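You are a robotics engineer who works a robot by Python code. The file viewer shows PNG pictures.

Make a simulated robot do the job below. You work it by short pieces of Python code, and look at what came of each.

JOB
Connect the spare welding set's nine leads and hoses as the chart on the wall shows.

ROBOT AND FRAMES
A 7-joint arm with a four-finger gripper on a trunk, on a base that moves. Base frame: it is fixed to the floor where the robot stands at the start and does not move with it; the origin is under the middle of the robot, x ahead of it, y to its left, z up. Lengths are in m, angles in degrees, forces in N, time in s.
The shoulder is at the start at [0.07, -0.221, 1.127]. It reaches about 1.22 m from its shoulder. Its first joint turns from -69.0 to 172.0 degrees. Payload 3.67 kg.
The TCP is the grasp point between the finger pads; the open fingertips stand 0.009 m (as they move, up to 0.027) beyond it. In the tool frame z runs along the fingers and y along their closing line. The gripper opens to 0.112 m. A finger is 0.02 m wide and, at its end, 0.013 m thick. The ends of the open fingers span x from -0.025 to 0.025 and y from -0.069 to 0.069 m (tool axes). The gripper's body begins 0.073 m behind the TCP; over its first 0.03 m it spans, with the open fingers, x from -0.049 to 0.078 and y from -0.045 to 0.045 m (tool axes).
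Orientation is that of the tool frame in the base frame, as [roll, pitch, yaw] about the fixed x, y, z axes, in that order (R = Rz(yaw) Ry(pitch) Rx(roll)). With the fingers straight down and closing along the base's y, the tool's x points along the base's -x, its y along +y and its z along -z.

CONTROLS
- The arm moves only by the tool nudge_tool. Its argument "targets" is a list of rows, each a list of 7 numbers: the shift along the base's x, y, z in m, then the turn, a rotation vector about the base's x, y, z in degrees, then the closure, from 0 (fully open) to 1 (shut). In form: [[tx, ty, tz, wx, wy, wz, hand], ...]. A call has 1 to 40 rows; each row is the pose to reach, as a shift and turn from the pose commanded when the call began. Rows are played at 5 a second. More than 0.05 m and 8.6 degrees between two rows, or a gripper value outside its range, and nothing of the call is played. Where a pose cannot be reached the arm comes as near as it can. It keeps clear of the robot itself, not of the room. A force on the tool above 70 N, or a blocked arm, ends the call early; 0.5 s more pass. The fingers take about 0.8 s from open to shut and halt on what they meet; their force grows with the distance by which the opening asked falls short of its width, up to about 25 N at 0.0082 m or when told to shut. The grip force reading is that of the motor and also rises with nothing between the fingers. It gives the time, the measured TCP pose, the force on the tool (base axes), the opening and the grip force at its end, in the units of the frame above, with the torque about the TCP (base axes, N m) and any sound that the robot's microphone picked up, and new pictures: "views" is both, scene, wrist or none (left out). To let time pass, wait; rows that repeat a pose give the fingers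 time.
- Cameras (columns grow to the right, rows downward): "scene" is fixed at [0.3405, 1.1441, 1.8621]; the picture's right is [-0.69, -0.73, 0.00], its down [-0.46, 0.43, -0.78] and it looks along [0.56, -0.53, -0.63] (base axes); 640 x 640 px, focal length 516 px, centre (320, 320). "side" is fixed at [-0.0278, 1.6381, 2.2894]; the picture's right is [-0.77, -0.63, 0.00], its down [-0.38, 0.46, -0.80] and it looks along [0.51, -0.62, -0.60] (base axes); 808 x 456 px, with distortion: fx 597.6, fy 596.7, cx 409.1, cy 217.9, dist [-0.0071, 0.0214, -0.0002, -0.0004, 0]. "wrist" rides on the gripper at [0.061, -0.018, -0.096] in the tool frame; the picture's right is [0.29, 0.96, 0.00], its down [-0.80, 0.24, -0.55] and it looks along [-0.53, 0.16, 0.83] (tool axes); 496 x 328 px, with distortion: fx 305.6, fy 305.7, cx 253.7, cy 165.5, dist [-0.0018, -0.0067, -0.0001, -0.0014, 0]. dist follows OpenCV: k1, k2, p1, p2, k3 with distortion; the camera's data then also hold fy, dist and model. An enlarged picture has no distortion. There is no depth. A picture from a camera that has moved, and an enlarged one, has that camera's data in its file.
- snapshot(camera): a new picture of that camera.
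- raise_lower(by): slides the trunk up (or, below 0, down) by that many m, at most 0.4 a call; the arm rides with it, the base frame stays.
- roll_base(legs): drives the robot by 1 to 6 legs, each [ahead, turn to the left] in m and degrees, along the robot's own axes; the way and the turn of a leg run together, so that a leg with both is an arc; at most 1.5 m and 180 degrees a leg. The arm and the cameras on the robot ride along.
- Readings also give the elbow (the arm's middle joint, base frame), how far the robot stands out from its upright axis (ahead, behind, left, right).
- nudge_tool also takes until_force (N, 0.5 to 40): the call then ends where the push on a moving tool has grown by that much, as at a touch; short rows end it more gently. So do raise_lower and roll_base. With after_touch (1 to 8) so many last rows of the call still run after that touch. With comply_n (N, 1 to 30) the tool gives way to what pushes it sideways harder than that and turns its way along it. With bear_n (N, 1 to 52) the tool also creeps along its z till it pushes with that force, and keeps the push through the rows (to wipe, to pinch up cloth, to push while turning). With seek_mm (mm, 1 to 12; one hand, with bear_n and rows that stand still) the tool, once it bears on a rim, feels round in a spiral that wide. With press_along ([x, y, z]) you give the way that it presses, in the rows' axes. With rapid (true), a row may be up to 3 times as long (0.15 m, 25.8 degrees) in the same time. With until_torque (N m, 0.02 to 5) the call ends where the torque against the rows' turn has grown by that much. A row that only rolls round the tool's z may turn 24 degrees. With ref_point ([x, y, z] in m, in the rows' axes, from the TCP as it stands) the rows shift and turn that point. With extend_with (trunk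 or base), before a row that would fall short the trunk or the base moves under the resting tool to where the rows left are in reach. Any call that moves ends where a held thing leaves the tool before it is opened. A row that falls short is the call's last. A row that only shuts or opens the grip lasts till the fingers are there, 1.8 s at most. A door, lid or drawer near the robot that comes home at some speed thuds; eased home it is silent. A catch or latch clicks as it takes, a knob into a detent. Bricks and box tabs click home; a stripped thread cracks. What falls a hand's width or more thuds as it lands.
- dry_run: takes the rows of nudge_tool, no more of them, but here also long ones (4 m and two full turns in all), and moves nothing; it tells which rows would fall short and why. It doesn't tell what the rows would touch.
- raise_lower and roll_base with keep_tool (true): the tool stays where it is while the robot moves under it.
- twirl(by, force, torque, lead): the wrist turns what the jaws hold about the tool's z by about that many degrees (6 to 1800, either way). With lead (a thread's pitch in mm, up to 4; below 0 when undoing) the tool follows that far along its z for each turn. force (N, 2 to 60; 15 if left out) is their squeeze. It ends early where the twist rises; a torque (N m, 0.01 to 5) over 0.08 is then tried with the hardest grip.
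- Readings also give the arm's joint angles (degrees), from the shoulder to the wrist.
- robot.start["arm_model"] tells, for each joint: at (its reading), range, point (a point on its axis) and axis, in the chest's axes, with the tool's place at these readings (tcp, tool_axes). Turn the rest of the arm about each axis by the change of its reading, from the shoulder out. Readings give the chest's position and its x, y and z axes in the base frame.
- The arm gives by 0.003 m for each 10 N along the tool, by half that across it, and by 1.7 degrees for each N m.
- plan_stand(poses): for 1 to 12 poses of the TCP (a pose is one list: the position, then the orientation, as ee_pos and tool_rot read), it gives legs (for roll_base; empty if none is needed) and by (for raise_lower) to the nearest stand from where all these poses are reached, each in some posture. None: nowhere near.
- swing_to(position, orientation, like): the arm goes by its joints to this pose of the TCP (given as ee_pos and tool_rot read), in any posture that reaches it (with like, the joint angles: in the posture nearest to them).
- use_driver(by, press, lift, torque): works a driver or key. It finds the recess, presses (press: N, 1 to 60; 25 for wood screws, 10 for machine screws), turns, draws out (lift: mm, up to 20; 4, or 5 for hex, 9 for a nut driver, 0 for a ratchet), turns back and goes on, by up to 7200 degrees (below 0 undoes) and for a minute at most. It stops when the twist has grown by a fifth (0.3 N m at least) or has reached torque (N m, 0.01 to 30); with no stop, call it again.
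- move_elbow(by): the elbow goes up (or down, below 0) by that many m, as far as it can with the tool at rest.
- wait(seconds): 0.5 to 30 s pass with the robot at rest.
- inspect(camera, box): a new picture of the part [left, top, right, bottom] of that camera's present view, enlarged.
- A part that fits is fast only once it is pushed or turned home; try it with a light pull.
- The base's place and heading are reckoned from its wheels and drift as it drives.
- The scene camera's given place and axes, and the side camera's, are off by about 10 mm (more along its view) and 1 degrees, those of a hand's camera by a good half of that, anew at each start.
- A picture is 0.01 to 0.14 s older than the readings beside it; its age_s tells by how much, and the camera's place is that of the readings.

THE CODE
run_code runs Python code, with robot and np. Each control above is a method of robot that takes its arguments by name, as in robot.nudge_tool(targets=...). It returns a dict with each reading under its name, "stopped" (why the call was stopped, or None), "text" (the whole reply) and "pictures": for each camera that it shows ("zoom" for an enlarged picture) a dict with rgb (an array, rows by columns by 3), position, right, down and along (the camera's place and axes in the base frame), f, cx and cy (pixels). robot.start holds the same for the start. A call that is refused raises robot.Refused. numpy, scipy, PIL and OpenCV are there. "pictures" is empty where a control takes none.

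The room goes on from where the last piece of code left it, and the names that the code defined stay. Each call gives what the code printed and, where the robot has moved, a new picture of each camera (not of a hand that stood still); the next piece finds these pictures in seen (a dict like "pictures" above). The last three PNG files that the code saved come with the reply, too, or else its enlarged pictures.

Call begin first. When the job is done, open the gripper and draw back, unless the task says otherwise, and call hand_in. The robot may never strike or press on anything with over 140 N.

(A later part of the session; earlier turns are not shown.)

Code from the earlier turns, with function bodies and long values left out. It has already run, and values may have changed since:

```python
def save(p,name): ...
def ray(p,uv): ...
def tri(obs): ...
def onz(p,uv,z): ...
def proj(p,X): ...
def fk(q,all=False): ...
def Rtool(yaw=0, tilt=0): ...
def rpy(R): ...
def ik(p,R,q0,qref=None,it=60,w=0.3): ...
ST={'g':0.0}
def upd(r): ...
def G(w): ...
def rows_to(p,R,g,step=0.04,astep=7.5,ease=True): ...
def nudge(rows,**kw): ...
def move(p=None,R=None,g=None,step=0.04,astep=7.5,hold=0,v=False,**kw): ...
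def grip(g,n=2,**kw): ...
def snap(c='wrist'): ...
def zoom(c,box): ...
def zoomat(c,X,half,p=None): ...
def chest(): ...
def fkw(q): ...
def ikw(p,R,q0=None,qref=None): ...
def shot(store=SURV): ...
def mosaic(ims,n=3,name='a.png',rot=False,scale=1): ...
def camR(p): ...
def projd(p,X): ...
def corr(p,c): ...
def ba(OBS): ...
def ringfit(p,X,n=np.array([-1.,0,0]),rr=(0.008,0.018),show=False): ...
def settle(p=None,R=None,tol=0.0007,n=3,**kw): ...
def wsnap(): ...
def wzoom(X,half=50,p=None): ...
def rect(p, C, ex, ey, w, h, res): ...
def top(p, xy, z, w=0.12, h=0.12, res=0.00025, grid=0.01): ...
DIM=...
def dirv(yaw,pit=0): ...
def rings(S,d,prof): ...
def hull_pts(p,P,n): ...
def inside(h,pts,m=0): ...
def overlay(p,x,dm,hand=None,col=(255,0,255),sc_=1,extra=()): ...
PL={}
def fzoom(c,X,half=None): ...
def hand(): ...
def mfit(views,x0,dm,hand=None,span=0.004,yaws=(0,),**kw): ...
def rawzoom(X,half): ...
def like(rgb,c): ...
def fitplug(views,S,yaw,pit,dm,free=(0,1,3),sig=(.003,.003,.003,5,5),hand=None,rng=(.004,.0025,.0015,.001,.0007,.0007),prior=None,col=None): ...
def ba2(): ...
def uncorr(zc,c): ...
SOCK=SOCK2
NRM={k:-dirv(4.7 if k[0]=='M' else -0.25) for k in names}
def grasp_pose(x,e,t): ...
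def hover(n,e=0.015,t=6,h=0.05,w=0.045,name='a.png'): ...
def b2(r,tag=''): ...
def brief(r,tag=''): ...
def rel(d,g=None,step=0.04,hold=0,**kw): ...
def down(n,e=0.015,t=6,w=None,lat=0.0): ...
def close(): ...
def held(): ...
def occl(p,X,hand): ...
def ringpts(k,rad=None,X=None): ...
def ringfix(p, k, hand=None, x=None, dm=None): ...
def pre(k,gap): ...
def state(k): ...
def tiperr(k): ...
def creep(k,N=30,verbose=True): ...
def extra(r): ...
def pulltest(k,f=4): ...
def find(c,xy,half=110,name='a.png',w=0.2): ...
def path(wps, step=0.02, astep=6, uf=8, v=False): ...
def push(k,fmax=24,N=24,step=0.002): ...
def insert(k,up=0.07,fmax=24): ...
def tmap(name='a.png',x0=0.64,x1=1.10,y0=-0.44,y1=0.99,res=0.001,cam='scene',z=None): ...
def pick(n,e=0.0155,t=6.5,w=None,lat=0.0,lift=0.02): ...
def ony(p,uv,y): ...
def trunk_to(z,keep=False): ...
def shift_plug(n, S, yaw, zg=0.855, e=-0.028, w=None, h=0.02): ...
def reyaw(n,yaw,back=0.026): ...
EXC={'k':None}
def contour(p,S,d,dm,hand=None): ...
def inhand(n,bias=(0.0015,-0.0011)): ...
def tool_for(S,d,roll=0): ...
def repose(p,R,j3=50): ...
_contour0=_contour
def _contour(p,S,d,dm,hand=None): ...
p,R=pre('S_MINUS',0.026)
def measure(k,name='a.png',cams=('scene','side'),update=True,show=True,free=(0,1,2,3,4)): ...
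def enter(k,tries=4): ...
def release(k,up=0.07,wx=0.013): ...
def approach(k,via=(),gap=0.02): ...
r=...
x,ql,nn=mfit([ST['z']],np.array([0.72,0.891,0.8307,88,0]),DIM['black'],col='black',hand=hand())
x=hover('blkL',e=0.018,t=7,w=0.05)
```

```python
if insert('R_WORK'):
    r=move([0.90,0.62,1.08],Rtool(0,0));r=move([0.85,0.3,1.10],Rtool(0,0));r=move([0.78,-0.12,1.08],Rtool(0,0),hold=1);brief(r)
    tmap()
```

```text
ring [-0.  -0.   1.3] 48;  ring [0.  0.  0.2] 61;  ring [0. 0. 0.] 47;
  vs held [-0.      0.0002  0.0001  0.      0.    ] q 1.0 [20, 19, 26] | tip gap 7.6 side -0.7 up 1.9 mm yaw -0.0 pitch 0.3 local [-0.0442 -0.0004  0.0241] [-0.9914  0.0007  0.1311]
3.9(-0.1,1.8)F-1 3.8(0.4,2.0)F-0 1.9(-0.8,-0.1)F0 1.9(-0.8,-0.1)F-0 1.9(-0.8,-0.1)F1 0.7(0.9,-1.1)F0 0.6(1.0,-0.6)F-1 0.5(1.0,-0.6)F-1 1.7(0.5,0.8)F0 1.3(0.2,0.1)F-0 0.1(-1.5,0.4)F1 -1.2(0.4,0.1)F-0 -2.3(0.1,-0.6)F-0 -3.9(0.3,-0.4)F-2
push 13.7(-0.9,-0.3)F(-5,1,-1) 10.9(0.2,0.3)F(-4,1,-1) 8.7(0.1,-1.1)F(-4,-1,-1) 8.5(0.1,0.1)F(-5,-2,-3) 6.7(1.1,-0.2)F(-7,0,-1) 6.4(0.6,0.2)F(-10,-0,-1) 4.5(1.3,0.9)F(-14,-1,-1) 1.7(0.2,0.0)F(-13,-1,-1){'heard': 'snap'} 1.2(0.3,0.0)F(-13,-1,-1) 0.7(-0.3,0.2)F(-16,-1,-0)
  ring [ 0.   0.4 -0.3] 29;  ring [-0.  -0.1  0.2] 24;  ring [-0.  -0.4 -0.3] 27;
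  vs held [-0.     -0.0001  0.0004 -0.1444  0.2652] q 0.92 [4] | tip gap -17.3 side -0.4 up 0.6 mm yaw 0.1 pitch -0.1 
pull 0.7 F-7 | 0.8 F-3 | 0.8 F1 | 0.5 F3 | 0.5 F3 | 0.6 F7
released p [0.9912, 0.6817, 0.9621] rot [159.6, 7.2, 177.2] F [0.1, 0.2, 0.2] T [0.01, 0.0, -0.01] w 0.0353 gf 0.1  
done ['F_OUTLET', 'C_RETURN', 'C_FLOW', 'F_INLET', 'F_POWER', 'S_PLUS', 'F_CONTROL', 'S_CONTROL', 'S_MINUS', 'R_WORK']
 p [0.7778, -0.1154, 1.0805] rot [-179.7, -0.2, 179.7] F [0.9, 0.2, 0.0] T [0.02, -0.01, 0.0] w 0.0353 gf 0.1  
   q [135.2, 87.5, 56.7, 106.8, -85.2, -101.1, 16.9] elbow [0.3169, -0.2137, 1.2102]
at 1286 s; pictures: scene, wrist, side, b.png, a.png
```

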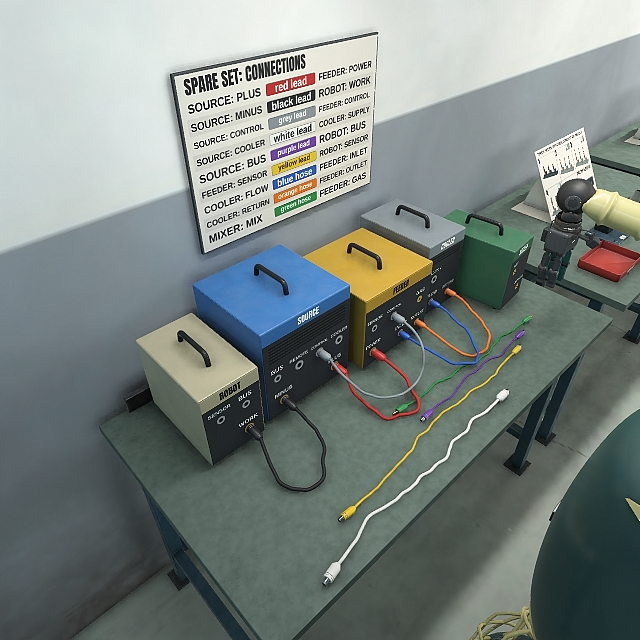

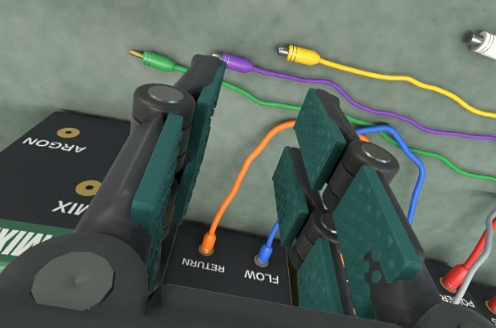

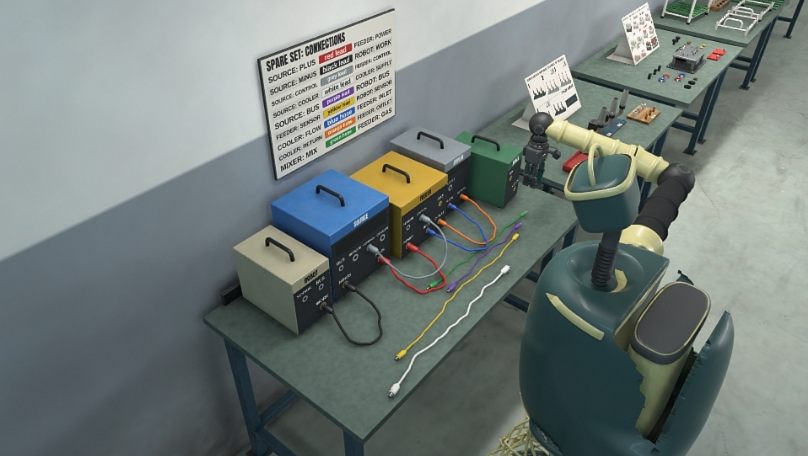

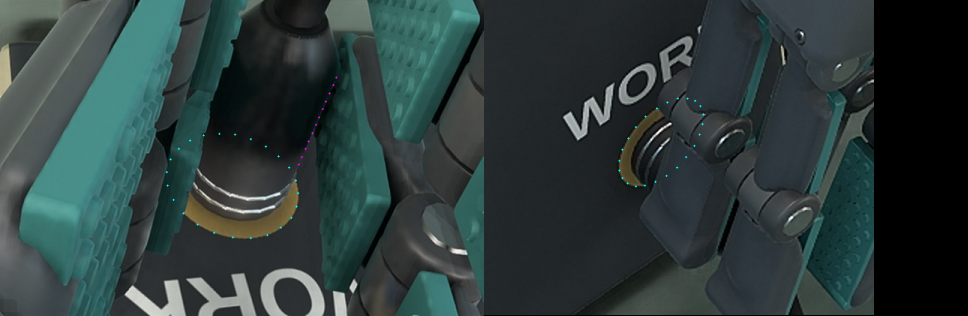

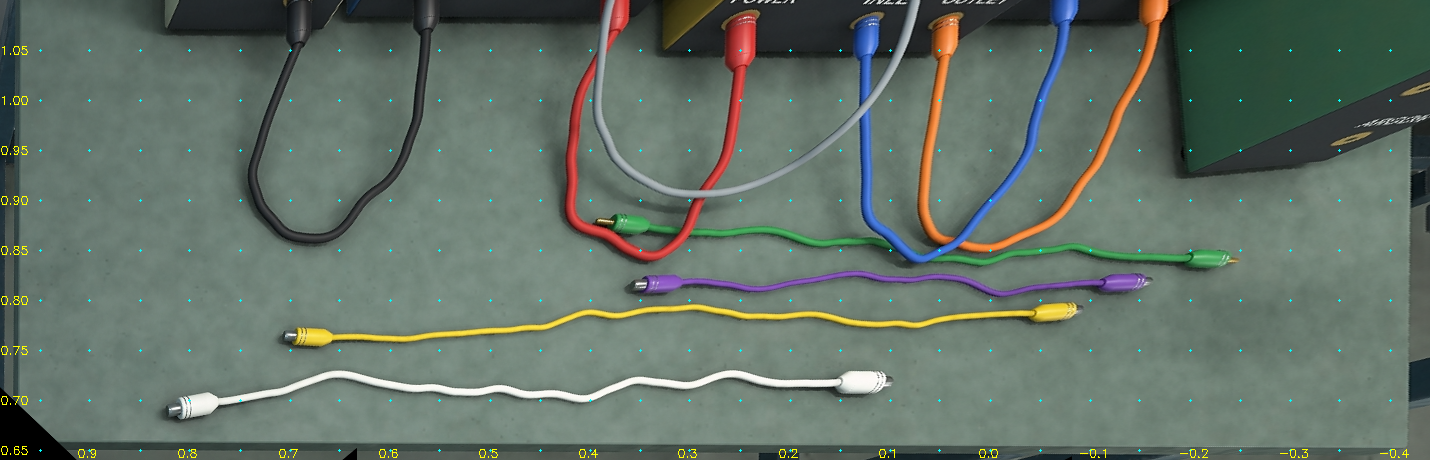

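```python
r=move([0.78,0.3,1.10],Rtool(0,0),G(0.045));r=move([0.76,0.64,1.0],Rtool(85,6.5))
PL['yelL']=np.array([0.761,0.695,0.8277,90,0])
x=hover('yelL',e=0.016,t=6)
if pick('yelL',e=0.016,t=6,w=0.027):
    ST['roll']=22
    approach('R_SENSOR',[((0.765,0.72,0.95),Rtool(90,6)),((0.80,0.81,1.0),Rtool(80,6)),((0.89,0.83,1.02),Rtool(45,6)),((0.95,0.80,1.0),Rtool(10,6))],gap=0.022)
```

```text
fit [ 0.763   0.6975  0.8277 86.7496  0.    ] change [ 0.002   0.0025  0.     -3.2504  0.    ] 0.95 [119] q [102.9  16.   69.7 118.7 -87.5 -63.4   7.7]
touch p [0.7609, 0.6531, 0.8505] rot [-180.0, 6.1, -93.6] F [-0.4, -0.1, 0.4] T [-0.02, -0.03, -0.03] w 0.0265 gf 0.1 STOP:stopped in row 7: the force on the tool changed by as much as was aske 
rest p [0.7609, 0.653, 0.8505] rot [-180.0, 6.1, -93.6] F [-0.29, 0.09, 0.94] T [0.02, 0.02, 0.02] w 0.0265 gf 0.2  
off [ 0.0003 -0.0012  0.0005]
closed p [0.7611, 0.6528, 0.8506] rot [-180.0, 6.1, -93.6] F [0.18, -0.04, 0.85] T [0.03, -0.02, 0.01] w 0.0156 gf 25.1  
local [-0.042   0.0009  0.0275] [-0.9943  0.0061  0.1063]
lifted p [0.7609, 0.6529, 0.8704] rot [-180.0, 6.0, -93.6] F [0.4, -0.1, 0.5] T [-0.01, 0.01, -0.02] w 0.0156 gf 24.7  
 p [0.9885, 0.7764, 0.981] rot [157.7, 6.1, 177.6] F [0.0, -0.2, 0.2] T [0.0, 0.02, 0.02] w 0.0156 gf 25.2  
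   q [104.4, 6.9, 71.9, 86.9, -74.4, -52.0, 74.5] elbow [0.7948, 0.2589, 1.2981]
  ring [-0.  -0.8  1.9] 47;  ring [0.  0.  0.1] 90;  ring [0.  0.1 0. ] 84;
  vs held [ 0.0004  0.0005  0.001  -0.0059  0.0827] q 0.93 [57, 19, 26] | tip gap 22.2 side 0.9 up 1.6 mm yaw 0.2 pitch 0.5 local [-0.041   0.0003  0.0257] [-0.9945  0.0004  0.1049]
at 1328 s; pictures: scene, wrist, side, a.png, c.png
```

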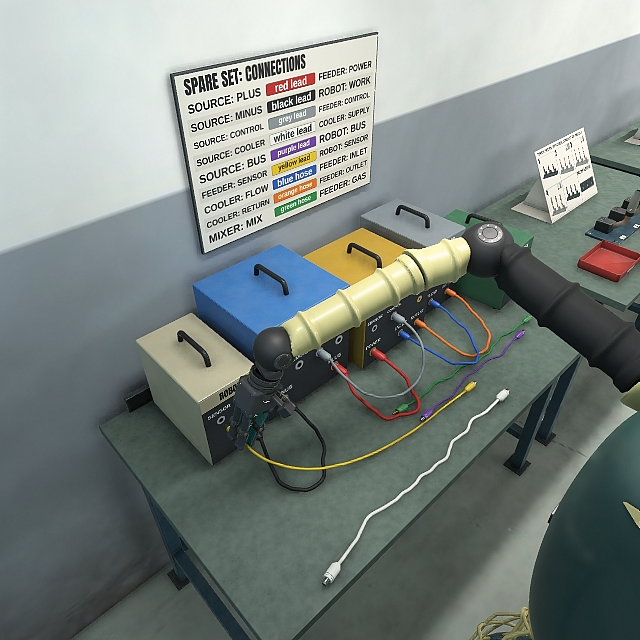

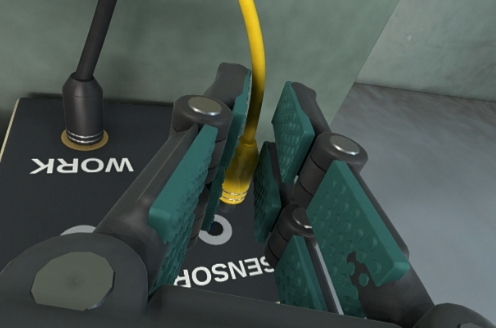

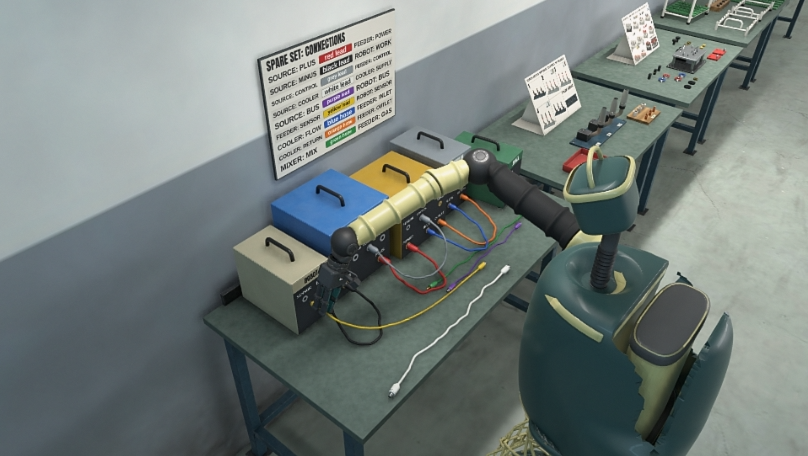

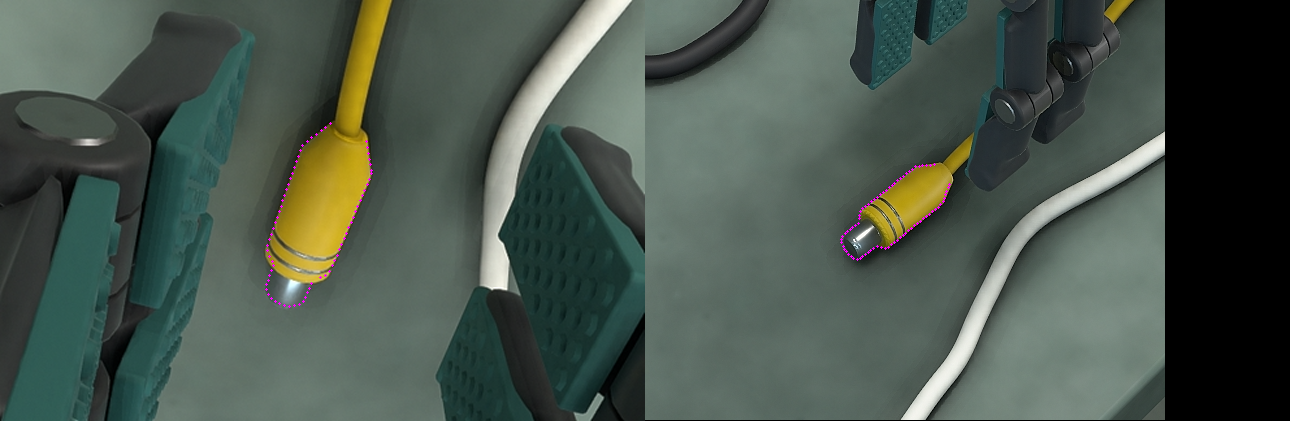

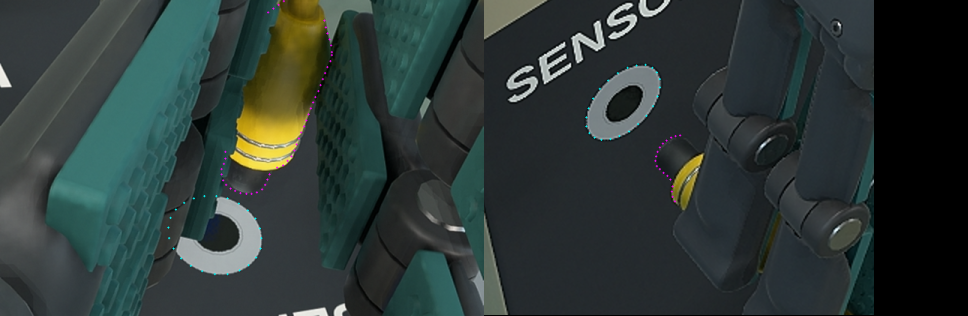

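```python
if insert('R_SENSOR'):
    r=move([0.88,0.68,1.12],Rtool(0,0));r=move([0.80,0.35,1.08],Rtool(-50,0),G(0.08));r=move([0.79,0.24,0.95],Rtool(-90,0),hold=2);brief(r)
    z=find('yellow',(0.78,0.20))
```

```text
ring [-0.  -0.2  0.2] 36;  ring [-0.  -0.1  0. ] 60;  ring [0.  0.1 0. ] 71;
  vs held [-0.001  -0.0007 -0.0001  0.      0.    ] q 0.95 [46, 13, 16] | tip gap 9.4 side -1.3 up 0.3 mm yaw -0.4 pitch -0.2 local [-0.04   -0.0004  0.0255] [-0.9945  0.0004  0.1049]
6.6(-0.9,-0.3)F0 4.0(-0.1,1.4)F0 1.5(2.2,0.6)F0 1.3(-0.4,-1.3)F0 1.5(-1.2,-1.4)F0 1.6(-0.2,1.7)F1 3.0(0.1,-0.0)F-0 1.9(1.0,-0.5)F0 0.2(0.2,-0.0)F1 -0.3(0.7,0.1)F-2S
  ring [0.  0.  1.6] 42;  ring [-0.  -0.   0.1] 52;  ring [0.  0.1 0. ] 70;
  vs held [ 0.0011  0.0006 -0.0004  0.      0.    ] q 0.96 [49, 16, 22] | tip gap 4.8 side 0.4 up -0.4 mm yaw -0.3 pitch -0.2 local [-0.041   0.      0.0262] [-0.9945  0.0004  0.1049]
1.2(1.6,-0.6)F-1 1.1(0.1,0.9)F-0 0.9(0.1,0.5)F1 -1.4(-1.2,0.2)F-0 -1.7(-1.5,0.1)F-1 -2.9(-0.8,0.3)F-2 -2.9(-0.7,0.3)F-2 -5.1(-0.0,-0.1)F-4
push 5.2(-0.1,0.7)F(-4,1,0) 3.9(0.2,1.7)F(-8,-0,0) 3.6(0.4,0.8)F(-10,-1,-0) 0.1(-0.3,-0.2)F(-8,-1,-0){'heard': 'snap'} 0.0(-0.0,-0.5)F(-11,-1,0) -0.0(-0.1,-0.5)F(-11,1,-0)
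  ring [0.  0.  0.8] 27;  ring [-0.  -0.   0.1] 17;  ring [ 0.   0.  -0.1] 21;
  vs held [-0.0003  0.0001  0.001  -0.2241  0.2017] q 0.97 [32, 5, 8] | tip gap -10.8 side -0.1 up 0.4 mm yaw -0.2 pitch -0.4 
pull -0.0 F-5 | -0.8 F-1 | -0.8 F0 | -0.8 F1 | -0.8 F2 | -0.8 F4
released p [0.9974, 0.7463, 1.0513] rot [157.8, 5.4, 177.4] F [-0.1, 0.0, -0.2] T [-0.02, 0.01, -0.01] w 0.0287 gf 0.1  
done ['F_OUTLET', 'C_RETURN', 'C_FLOW', 'F_INLET', 'F_POWER', 'S_PLUS', 'F_CONTROL', 'S_CONTROL', 'S_MINUS', 'R_WORK', 'R_SENSOR']
 p [0.7885, 0.2358, 0.953] rot [-179.6, -0.4, 90.2] F [0.0, -0.51, -0.6] T [-0.03, -0.02, -0.03] w 0.0801 gf 0.0  
   q [130.0, 56.4, 41.6, 127.7, -80.2, -67.0, 147.6] elbow [0.5241, -0.1244, 1.3598]
at 1368 s; pictures: scene, wrist, side, b.png, a.png
```

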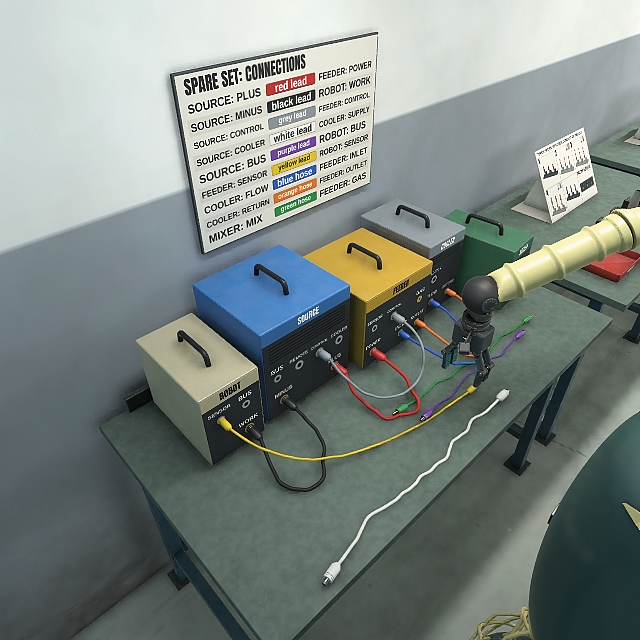

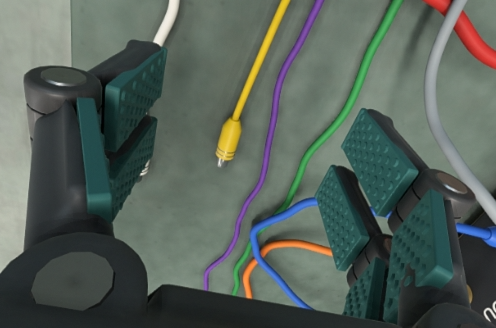

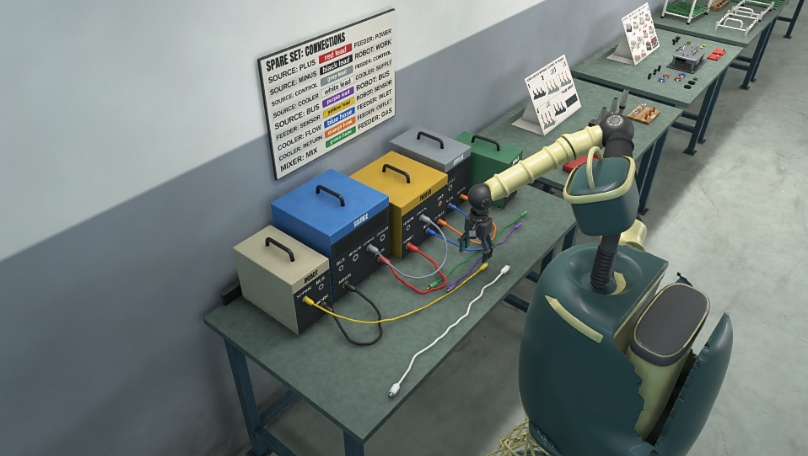

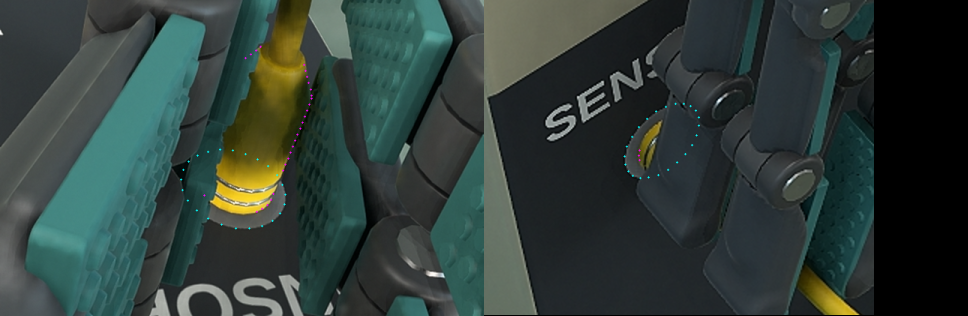

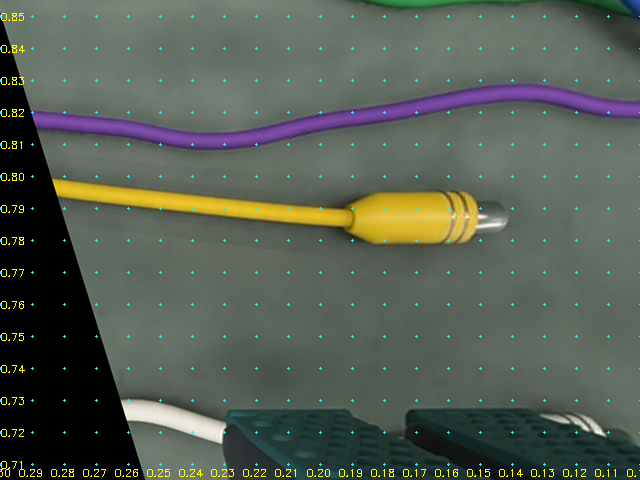

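```python
x,ql,nn=mfit([ST['z']],np.array([0.7875,0.154,0.8277,-89,0]),DIM['yellow'],col='yellow',hand=hand());print(x,ql,nn);PL['yelR']=x
x=hover('yelR',e=0.016,t=6)
reyaw('yelR',-82,0.024)
if pick('yelR',e=0.016,t=6,w=0.026,lat=-0.001):
    approach('F_SENSOR',[((0.79,0.22,0.95),Rtool(-80,6)),((0.85,0.25,1.03),Rtool(-50,6)),((0.93,0.285,1.02),Rtool(-10,6))],gap=0.02)
```

```text
[  0.7874   0.1555   0.8277 -88.8086   0.    ] 0.9694127554903105 [136]
fit [  0.7884   0.1559   0.8277 -89.4479   0.    ] change [ 0.001   0.0004  0.     -0.6393  0.    ] 0.91 [133] q [127.4  55.8  36.7 127.6 -89.1 -66.9 149. ]
touch p [0.786, 0.1997, 0.8496] rot [-179.9, 6.2, 97.7] F [0.0, 1.1, 1.0] T [0.05, -0.02, 0.02] w 0.0256 gf 0.0 STOP:stopped in row 8: the force on the tool changed by as much as was aske 
rest p [0.7856, 0.1994, 0.8491] rot [-179.9, 6.2, 97.7] F [-0.35, 0.02, 0.67] T [0.0, 0.01, 0.02] w 0.0256 gf 0.1  
off [ 0.0011  0.0005 -0.0009]
closed p [0.7858, 0.199, 0.8488] rot [-179.9, 6.2, 97.7] F [0.31, 0.31, 0.63] T [-0.04, 0.0, -0.01] w 0.0156 gf 24.5  
local [-0.0407 -0.0001  0.0256] [-0.9941  0.0054  0.108 ]
lifted p [0.7851, 0.2002, 0.8702] rot [-179.9, 6.1, 97.8] F [0.0, 0.4, -0.6] T [0.0, 0.02, -0.04] w 0.0156 gf 24.7  
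 p [0.9727, 0.2933, 0.981] rot [179.7, 6.5, 179.7] F [-0.5, 0.7, -0.7] T [0.01, -0.03, -0.01] w 0.0156 gf 24.9  
   q [119.5, 42.8, 52.9, 106.5, -78.5, -65.3, 53.6] elbow [0.6367, -0.0377, 1.3576]
  ring [0.  0.  0.3] 39;  ring [-0.  -0.1 -0.3] 88;  ring [-0.  -0.4 -0.6] 74;
  vs held [ 0.0015 -0.0001 -0.0008 -0.0671 -0.1482] q 0.96 [46, 29, 26] | tip gap 16.9 side -1.3 up 0.1 mm yaw -0.1 pitch 0.2 local [-0.0407 -0.0007  0.0255] [-0.9939 -0.0012  0.1106]
at 1397 s; pictures: scene, wrist, side, a.png, c.png
```

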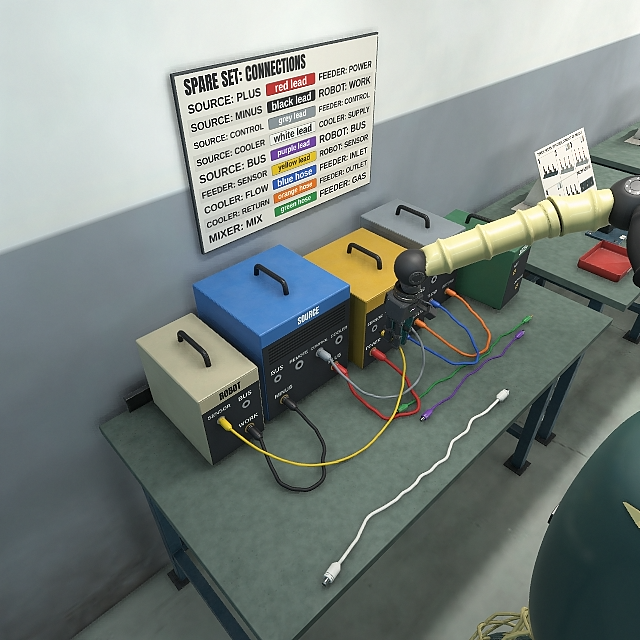

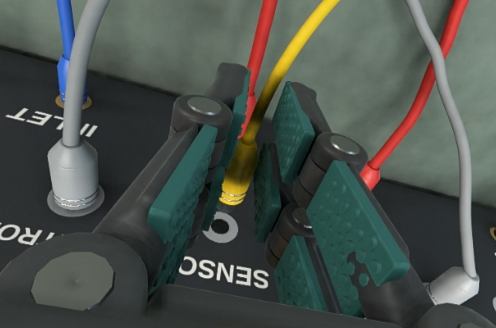

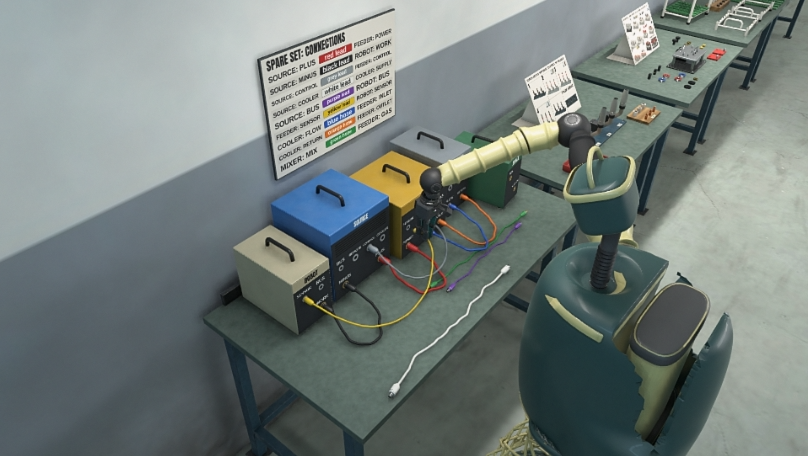

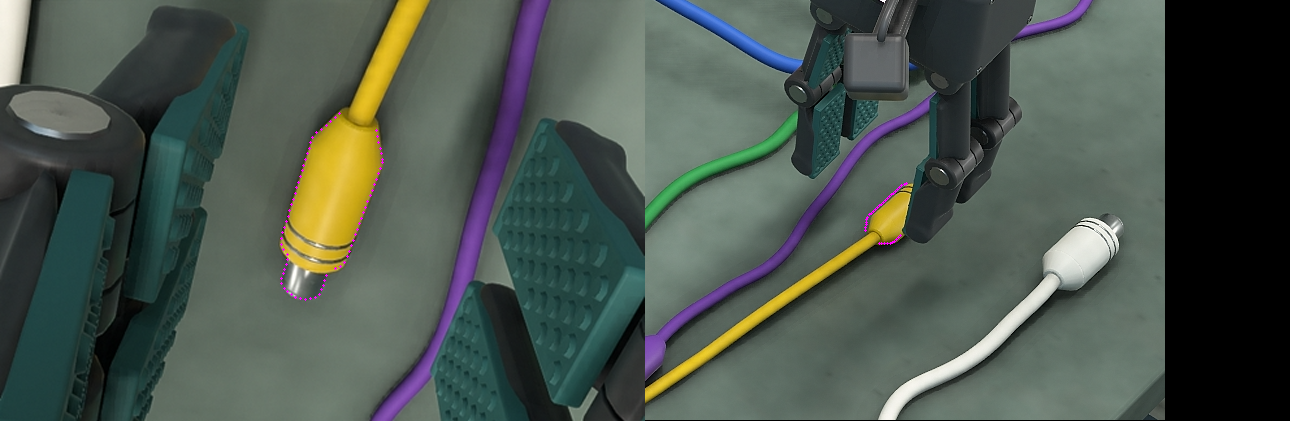

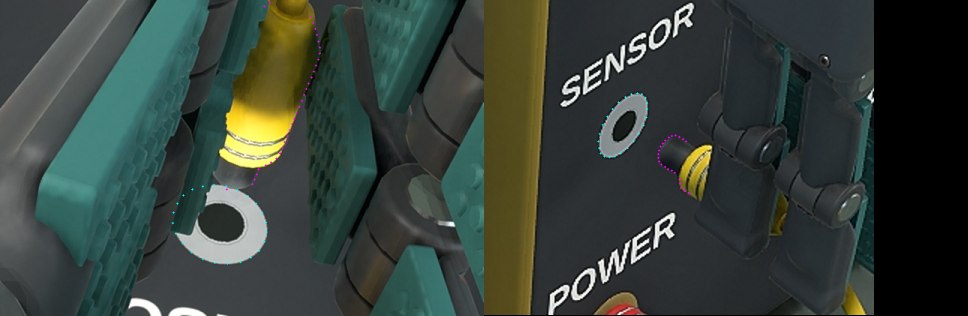

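```python
if insert('F_SENSOR'):
    r=move([0.88,0.26,1.10],Rtool(0,0));r=move([0.76,0.18,1.03],Rtool(-60,7),G(0.045));r=move([0.72,0.17,0.96],Rtool(-90,7));brief(r)
    x=hover('whR',e=0.017,t=7)
    pick('whR',e=0.017,t=7)
```

```text
ring [0.  0.9 1.7] 38;  ring [-0.  -0.1 -0.3] 73;  ring [-0.  -0.1 -0.4] 58;
  vs held [ 0.0004 -0.0008  0.0001  0.      0.    ] q 0.94 [43, 17, 17] | tip gap 6.9 side -0.9 up 0.5 mm yaw -0.1 pitch 0.2 local [-0.041  -0.0016  0.0255] [-0.9939 -0.0012  0.1106]
3.7(-0.8,0.0)F0 2.7(0.7,0.5)F-0 1.7(-0.7,0.3)F1 1.8(-0.4,-0.9)F1 1.9(-0.5,-0.8)F0 2.8(-0.7,1.4)F0 2.4(-0.4,1.5)F0 1.4(0.9,0.5)F0 -1.0(0.6,-0.8)F-0 -0.5(-0.8,1.0)F0 -2.2(-0.7,0.2)F-1 -4.2(-0.4,-0.1)F-2
push 7.3(0.3,-1.5)F(-3,-2,-0) 5.4(0.5,-1.8)F(-7,-2,0) 5.0(0.4,-1.7)F(-8,-1,-1) 3.5(-1.0,-0.6)F(-11,-2,-1) 1.7(-0.4,-2.1)F(-9,-3,-0){'heard': 'snap'} 1.8(-0.3,-2.2)F(-10,-2,-1) 1.7(-0.4,-2.1)F(-11,-0,-1)
  ring [0.  0.8 2.2] 33;  ring [-0.  -0.1 -0.2] 16;  ring [-0.  -0.5 -0.6] 14;
  vs held [ 0.0013  0.0003  0.0024 -0.1573  3.9164] q 0.94 [34, 7, 8] | tip gap -10.6 side -0.1 up 1.0 mm yaw -0.1 pitch 3.5 
pull 1.7 F-9 | 1.6 F-1 | 1.6 F-1 | 1.7 F2 | 0.1 F4
released p [0.9744, 0.2938, 1.0546] rot [179.8, 6.6, 179.9] F [1.2, 0.1, 0.2] T [0.02, 0.0, 0.0] w 0.0288 gf 0.0  
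done ['F_OUTLET', 'C_RETURN', 'C_FLOW', 'F_INLET', 'F_POWER', 'S_PLUS', 'F_CONTROL', 'S_CONTROL', 'S_MINUS', 'R_WORK', 'R_SENSOR', 'F_SENSOR']
 p [0.7193, 0.171, 0.9617] rot [-179.8, 7.4, 90.1] F [-0.5, -0.5, 0.2] T [-0.03, 0.0, -0.02] w 0.0449 gf 0.0  
   q [137.0, 66.6, 36.5, 136.1, -88.2, -78.2, 148.8] elbow [0.4435, -0.1684, 1.3296]
fit [  0.7164   0.1191   0.8302 -90.0643   0.    ] change [ 0.0002 -0.0001  0.      0.4155  0.    ] 0.92 [121] q [131.2  66.7  33.6 135.7 -95.4 -73.1 151.4]
touch p [0.7163, 0.1657, 0.8512] rot [180.0, 6.8, 89.9] F [0.5, 0.6, 0.8] T [0.06, 0.02, 0.01] w 0.0339 gf 0.0 STOP:stopped in row 7: the force on the tool changed by as much as was aske 
rest p [0.7164, 0.1657, 0.8512] rot [180.0, 6.8, 89.9] F [0.01, 0.55, 1.12] T [0.02, 0.01, -0.01] w 0.0339 gf 0.1  
off [-0.      0.0018  0.0009]
closed p [0.7162, 0.1661, 0.8512] rot [179.8, 6.9, 89.9] F [-0.44, -0.03, 1.16] T [-0.02, -0.01, -0.03] w 0.0206 gf 25.0  
local [-0.0441  0.0002  0.0265] [-0.9928  0.0002  0.1201]
lifted p [0.7154, 0.165, 0.8694] rot [179.8, 6.9, 89.9] F [-0.2, 0.0, 0.5] T [0.0, 0.02, 0.02] w 0.0206 gf 24.9
at 1444 s; pictures: scene, wrist, side, b.png, a.png
```

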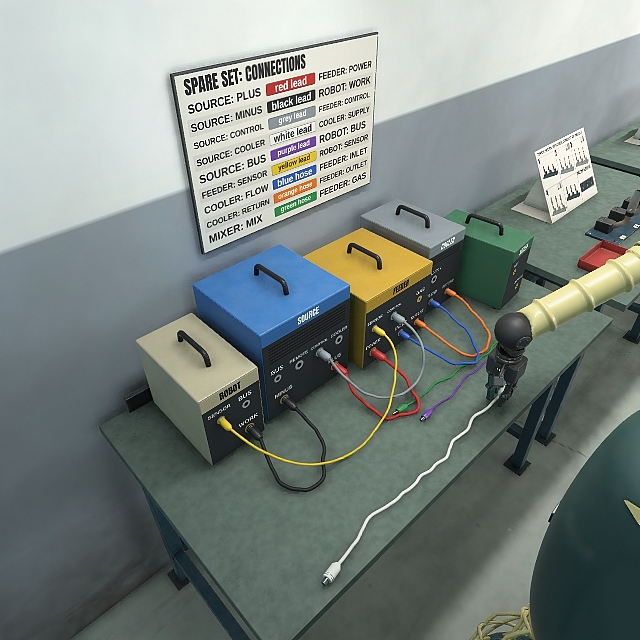

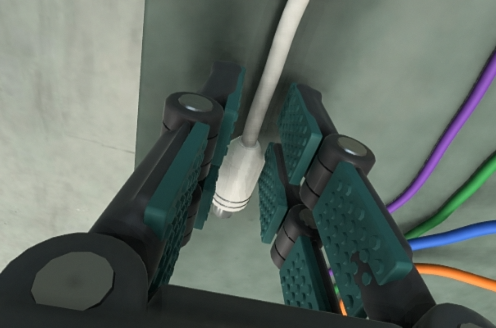

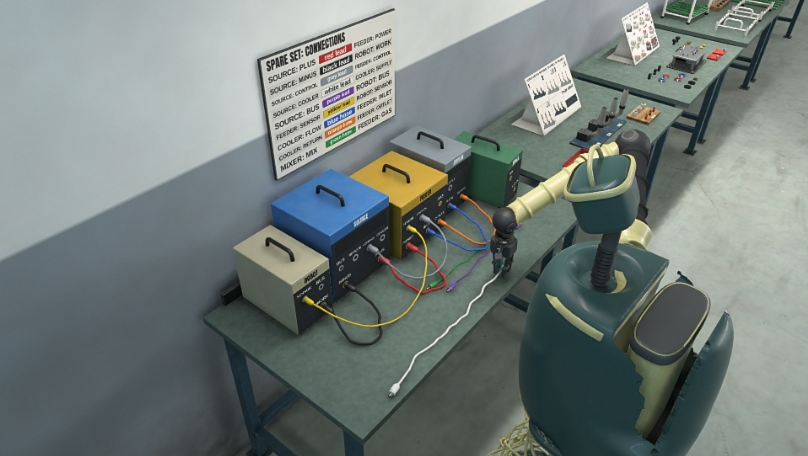

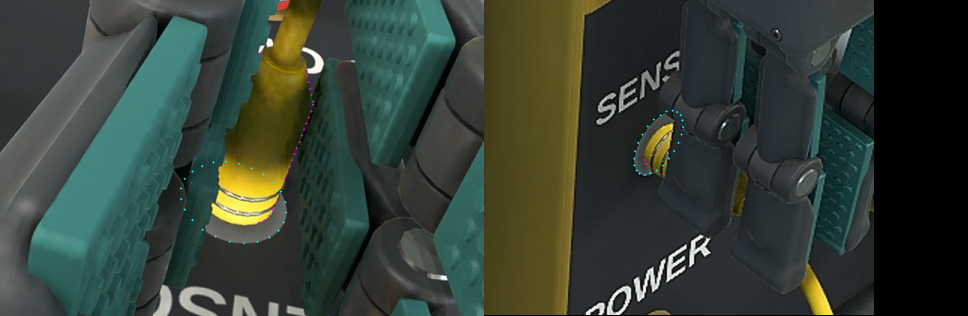

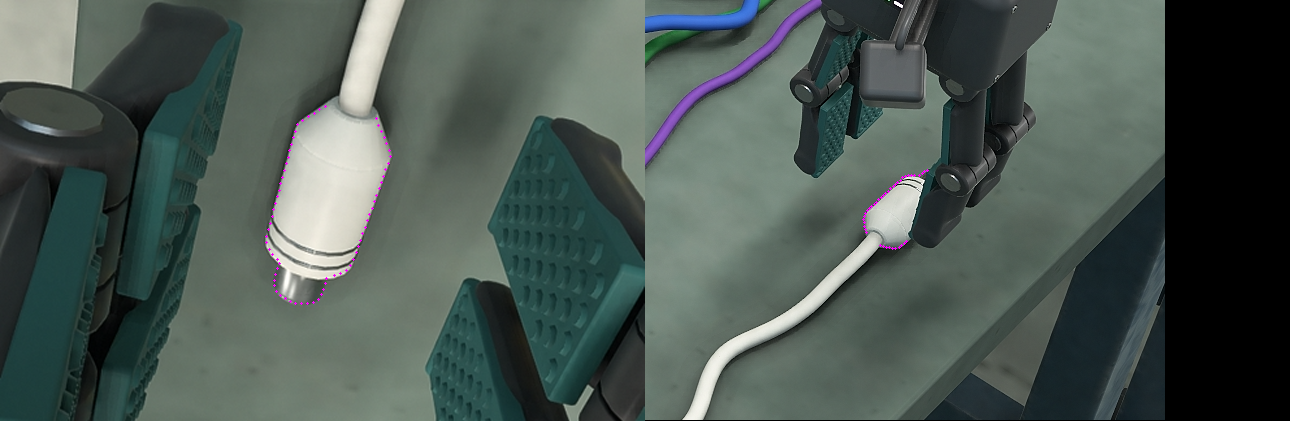

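```python
approach('C_SUPPLY',[((0.745,0.11,0.95),Rtool(-88,7)),((0.83,0.02,1.03),Rtool(-70,7)),((0.91,-0.015,1.03),Rtool(-40,7)),((0.97,-0.015,1.0),Rtool(0,7))],gap=0.02)
```

```text
p [0.9984, -0.0121, 0.9787] rot [-179.9, 6.5, 179.7] F [0.6, 0.9, -0.5] T [-0.03, 0.01, -0.04] w 0.0214 gf 24.8  
   q [123.4, 59.3, 43.9, 90.8, -75.7, -67.9, 20.9] elbow [0.5255, -0.1359, 1.3202]
  ring [0.  0.2 1.6] 54;  ring [0.  0.8 0.4] 65;  ring [0.  0.4 0.1] 63;
  vs held [-0.0012 -0.0006  0.0019 -1.1929 -0.1512] q 0.94 [46, 24, 18] | tip gap 20.9 side 0.4 up -0.3 mm yaw -1.2 pitch -0.6 local [-0.0416 -0.0013  0.0233] [-0.9922 -0.0208  0.1227]
at 1466 s; pictures: scene, wrist, side, c.png
```

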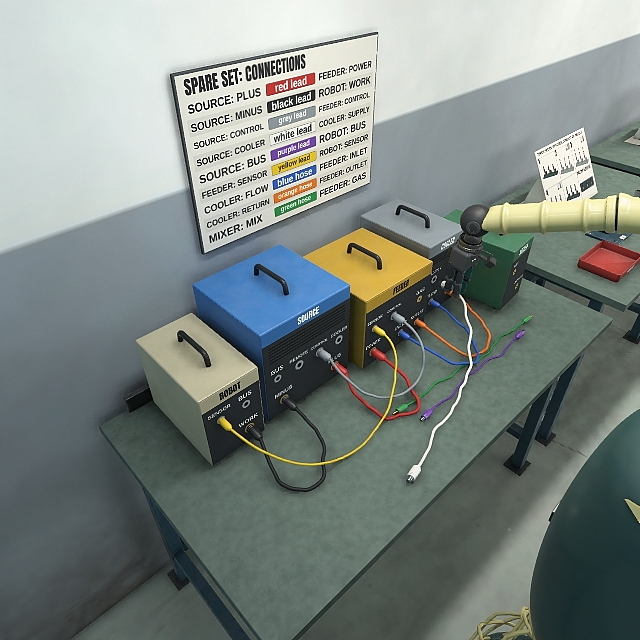

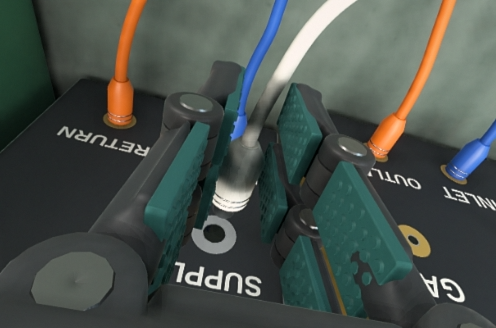

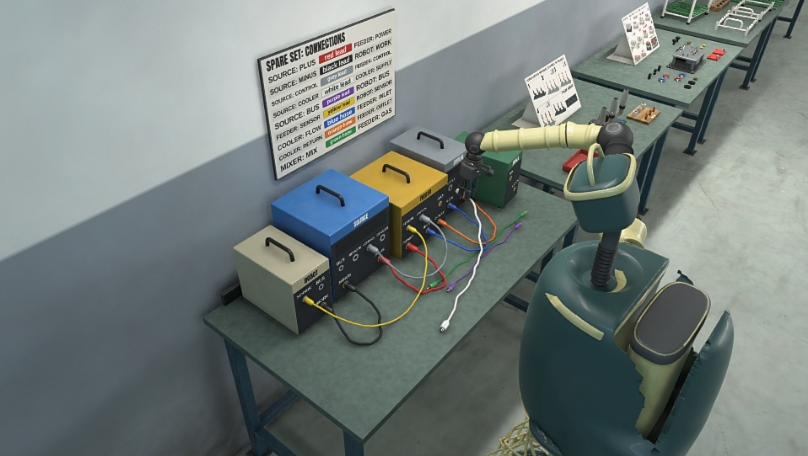

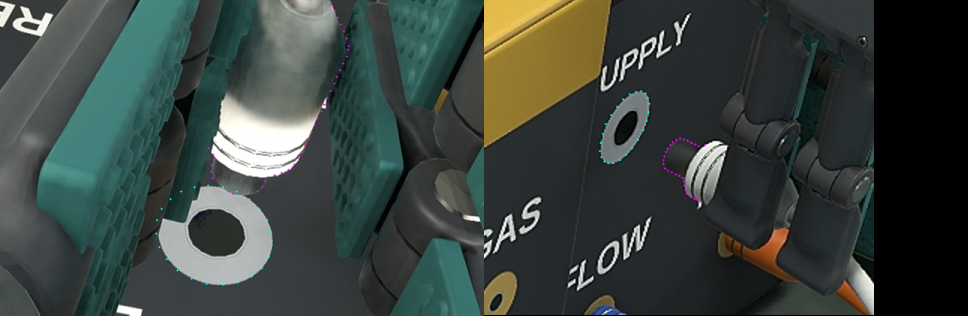

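```python
if insert('C_SUPPLY'):
    r=move([0.90,0.03,1.10],Rtool(0,0));r=move([0.78,0.35,1.05],Rtool(80,0),G(0.08));r=move([0.735,0.44,0.95],Rtool(100,0),hold=2);brief(r)
    z=find('white',(0.73,0.48))
```

```text
ring [0.  0.6 0.6] 41;  ring [0.  0.7 0.4] 59;  ring [0.  0.4 0. ] 49;
  vs held [-0.0008 -0.0007  0.0008  0.      0.    ] q 0.96 [41, 20, 19] | tip gap 8.9 side 0.8 up -1.4 mm yaw -0.6 pitch 0.0 local [-0.0409 -0.0019  0.0225] [-0.9922 -0.0208  0.1227]
5.6(-0.3,0.4)F-1 1.7(-0.4,0.9)F0 1.4(-0.0,-0.2)F1 0.4(1.1,0.2)F-0 1.0(-0.7,1.4)F0 0.5(2.2,0.5)F0 1.5(-1.3,-0.1)F0 1.4(-1.1,-0.2)F-1 0.4(1.1,-0.3)F-0 0.3(1.2,-0.4)F-0 0.9(0.4,-2.3)F-2 -1.7(-1.6,1.6)F0 -2.5(-0.2,2.2)F-3 -3.5(-0.3,0.6)F-4
push 7.2(-0.6,0.9)F(-3,1,-1) 6.8(-0.6,0.9)F(-6,2,-1) 5.6(-0.8,0.8)F(-9,1,0) 3.8(-0.1,1.3)F(-12,-0,1) -0.7(-1.5,1.2)F(-9,-0,-1){'heard': 'snap'} -0.8(-1.5,1.2)F(-10,-1,0) 0.3(-1.1,1.8)F(-11,0,1)
  ring [-0.  -1.  -1.5] 11;  ring [0.  0.6 0.3] 21;  ring [ 0.   0.2 -0. ] 23;
  vs held [-0.0036  0.0016  0.0027  1.1335  0.2569] q 0.94 [14, 3, 1] | tip gap -8.0 side 0.5 up 4.5 mm yaw 0.3 pitch -0.1 
pull 0.4 F-4 | 0.3 F0 | 0.4 F4
released p [1.0069, -0.0127, 1.052] rot [-179.9, 7.1, -179.8] F [-0.3, 0.1, 0.4] T [0.01, 0.02, 0.0] w 0.0348 gf 0.1  
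done ['F_OUTLET', 'C_RETURN', 'C_FLOW', 'F_INLET', 'F_POWER', 'S_PLUS', 'F_CONTROL', 'S_CONTROL', 'S_MINUS', 'R_WORK', 'R_SENSOR', 'F_SENSOR', 'C_SUPPLY']
 p [0.7364, 0.4422, 0.9468] rot [179.8, 0.2, -79.9] F [0.1, 0.71, -0.2] T [0.01, -0.03, -0.01] w 0.0801 gf 0.1  
   q [118.8, 35.6, 56.8, 132.9, -82.0, -63.4, -14.1] elbow [0.6716, 0.011, 1.3795]
at 1500 s; pictures: scene, wrist, side, b.png, a.png
```

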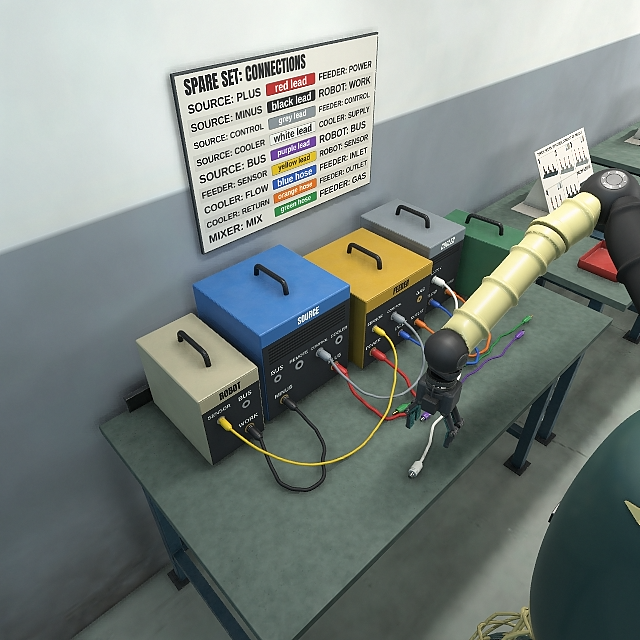

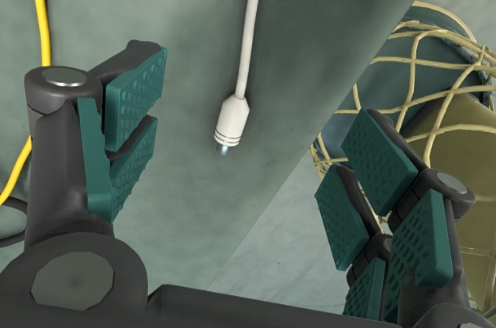

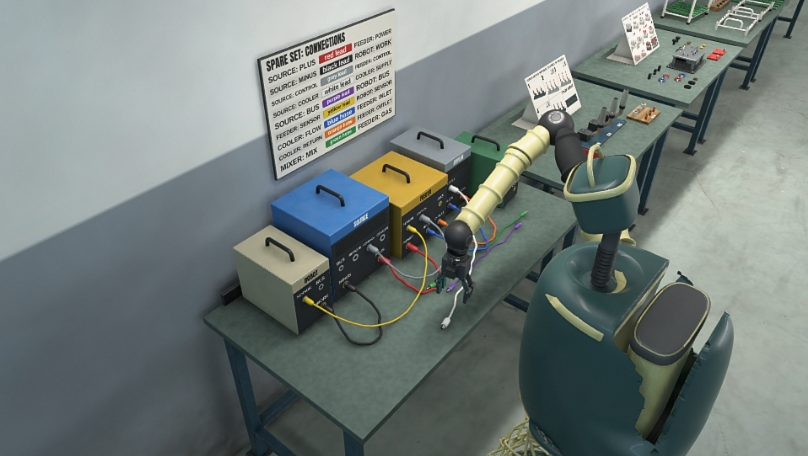

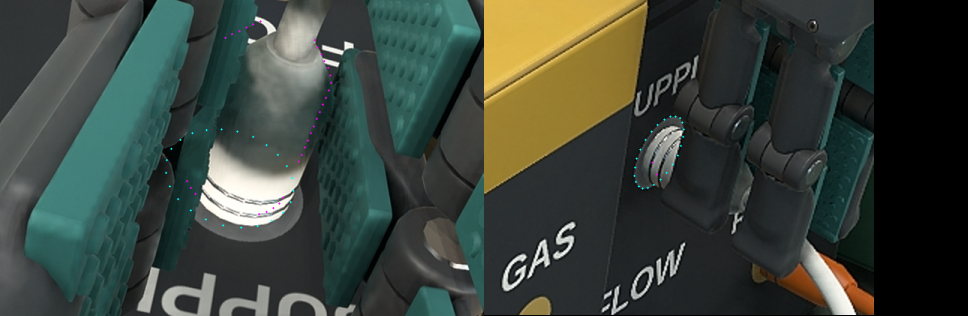

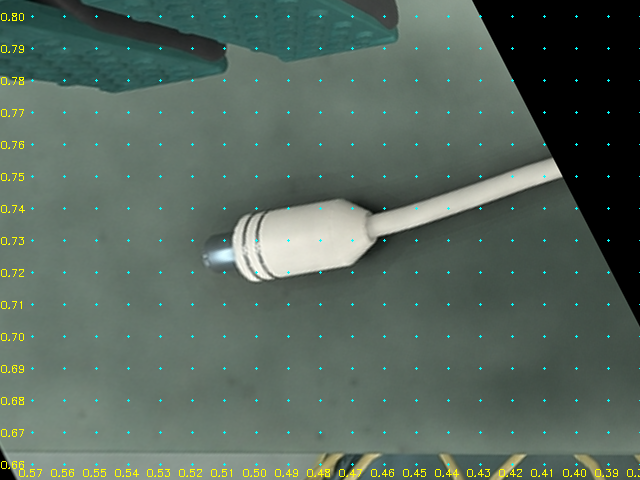

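```python
x,ql,nn=mfit([ST['z']],np.array([0.727,0.502,0.8302,100,0]),DIM['white'],col='white',hand=hand());print(x,ql,nn);PL['whL']=x
x=hover('whL',e=0.0165,t=7)
if pick('whL',e=0.0165,t=7):
    approach('S_COOLER',[((0.76,0.45,0.96),Rtool(90,7)),((0.85,0.44,1.04),Rtool(55,7)),((0.96,0.41,1.03),Rtool(15,7))],gap=0.02)
```

```text
[ 0.7276  0.5018  0.8302 99.5563  0.    ] 0.9736263100356017 [125]
fit [ 0.7285  0.5016  0.8302 99.6871  0.    ] change [ 0.001  -0.0002  0.      0.1309  0.    ] 0.93 [121] q [112.8  36.7  56.2 132.4 -87.2 -56.6 -13.1]
touch p [0.7356, 0.4585, 0.8505] rot [179.9, 7.0, -80.4] F [0.1, 0.2, 0.2] T [-0.02, -0.03, -0.03] w 0.0343 gf 0.5 STOP:stopped in row 8: the force on the tool changed by as much as was aske 
rest p [0.7354, 0.4587, 0.8505] rot [179.9, 7.0, -80.4] F [0.11, -0.59, 0.96] T [-0.01, -0.04, -0.01] w 0.0343 gf 0.0  
off [-0.0006  0.0007  0.0002]
closed p [0.7356, 0.4582, 0.8505] rot [179.9, 7.3, -80.8] F [-0.27, 0.62, 3.06] T [0.07, 0.01, 0.02] w 0.0213 gf 24.4  
local [-0.041   0.      0.0257] [-0.9919  0.0083  0.1271]
lifted p [0.7359, 0.4577, 0.8704] rot [179.9, 7.0, -80.8] F [0.4, -0.8, 0.6] T [-0.05, 0.0, 0.0] w 0.0213 gf 24.5  
 p [1.004, 0.398, 0.9811] rot [-180.0, 7.8, 179.7] F [0.2, 0.6, -0.5] T [0.04, 0.0, 0.0] w 0.0213 gf 24.9  
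   q [120.5, 29.1, 50.1, 101.4, -73.6, -59.5, 58.7] elbow [0.6959, 0.0608, 1.4014]
  ring [0.  0.9 0.2] 51;  ring [ 0.   0.1 -0. ] 87;  ring [0.  0.2 0. ] 82;
  vs held [ 0.0021  0.0005  0.0005  0.0971 -0.1395] q 0.91 [42, 22, 20] | tip gap 16.4 side 0.3 up 1.9 mm yaw 0.0 pitch 0.4 local [-0.0416 -0.      0.0244] [-0.9916  0.0017  0.1295]
at 1534 s; pictures: scene, wrist, side, a.png, c.png
```

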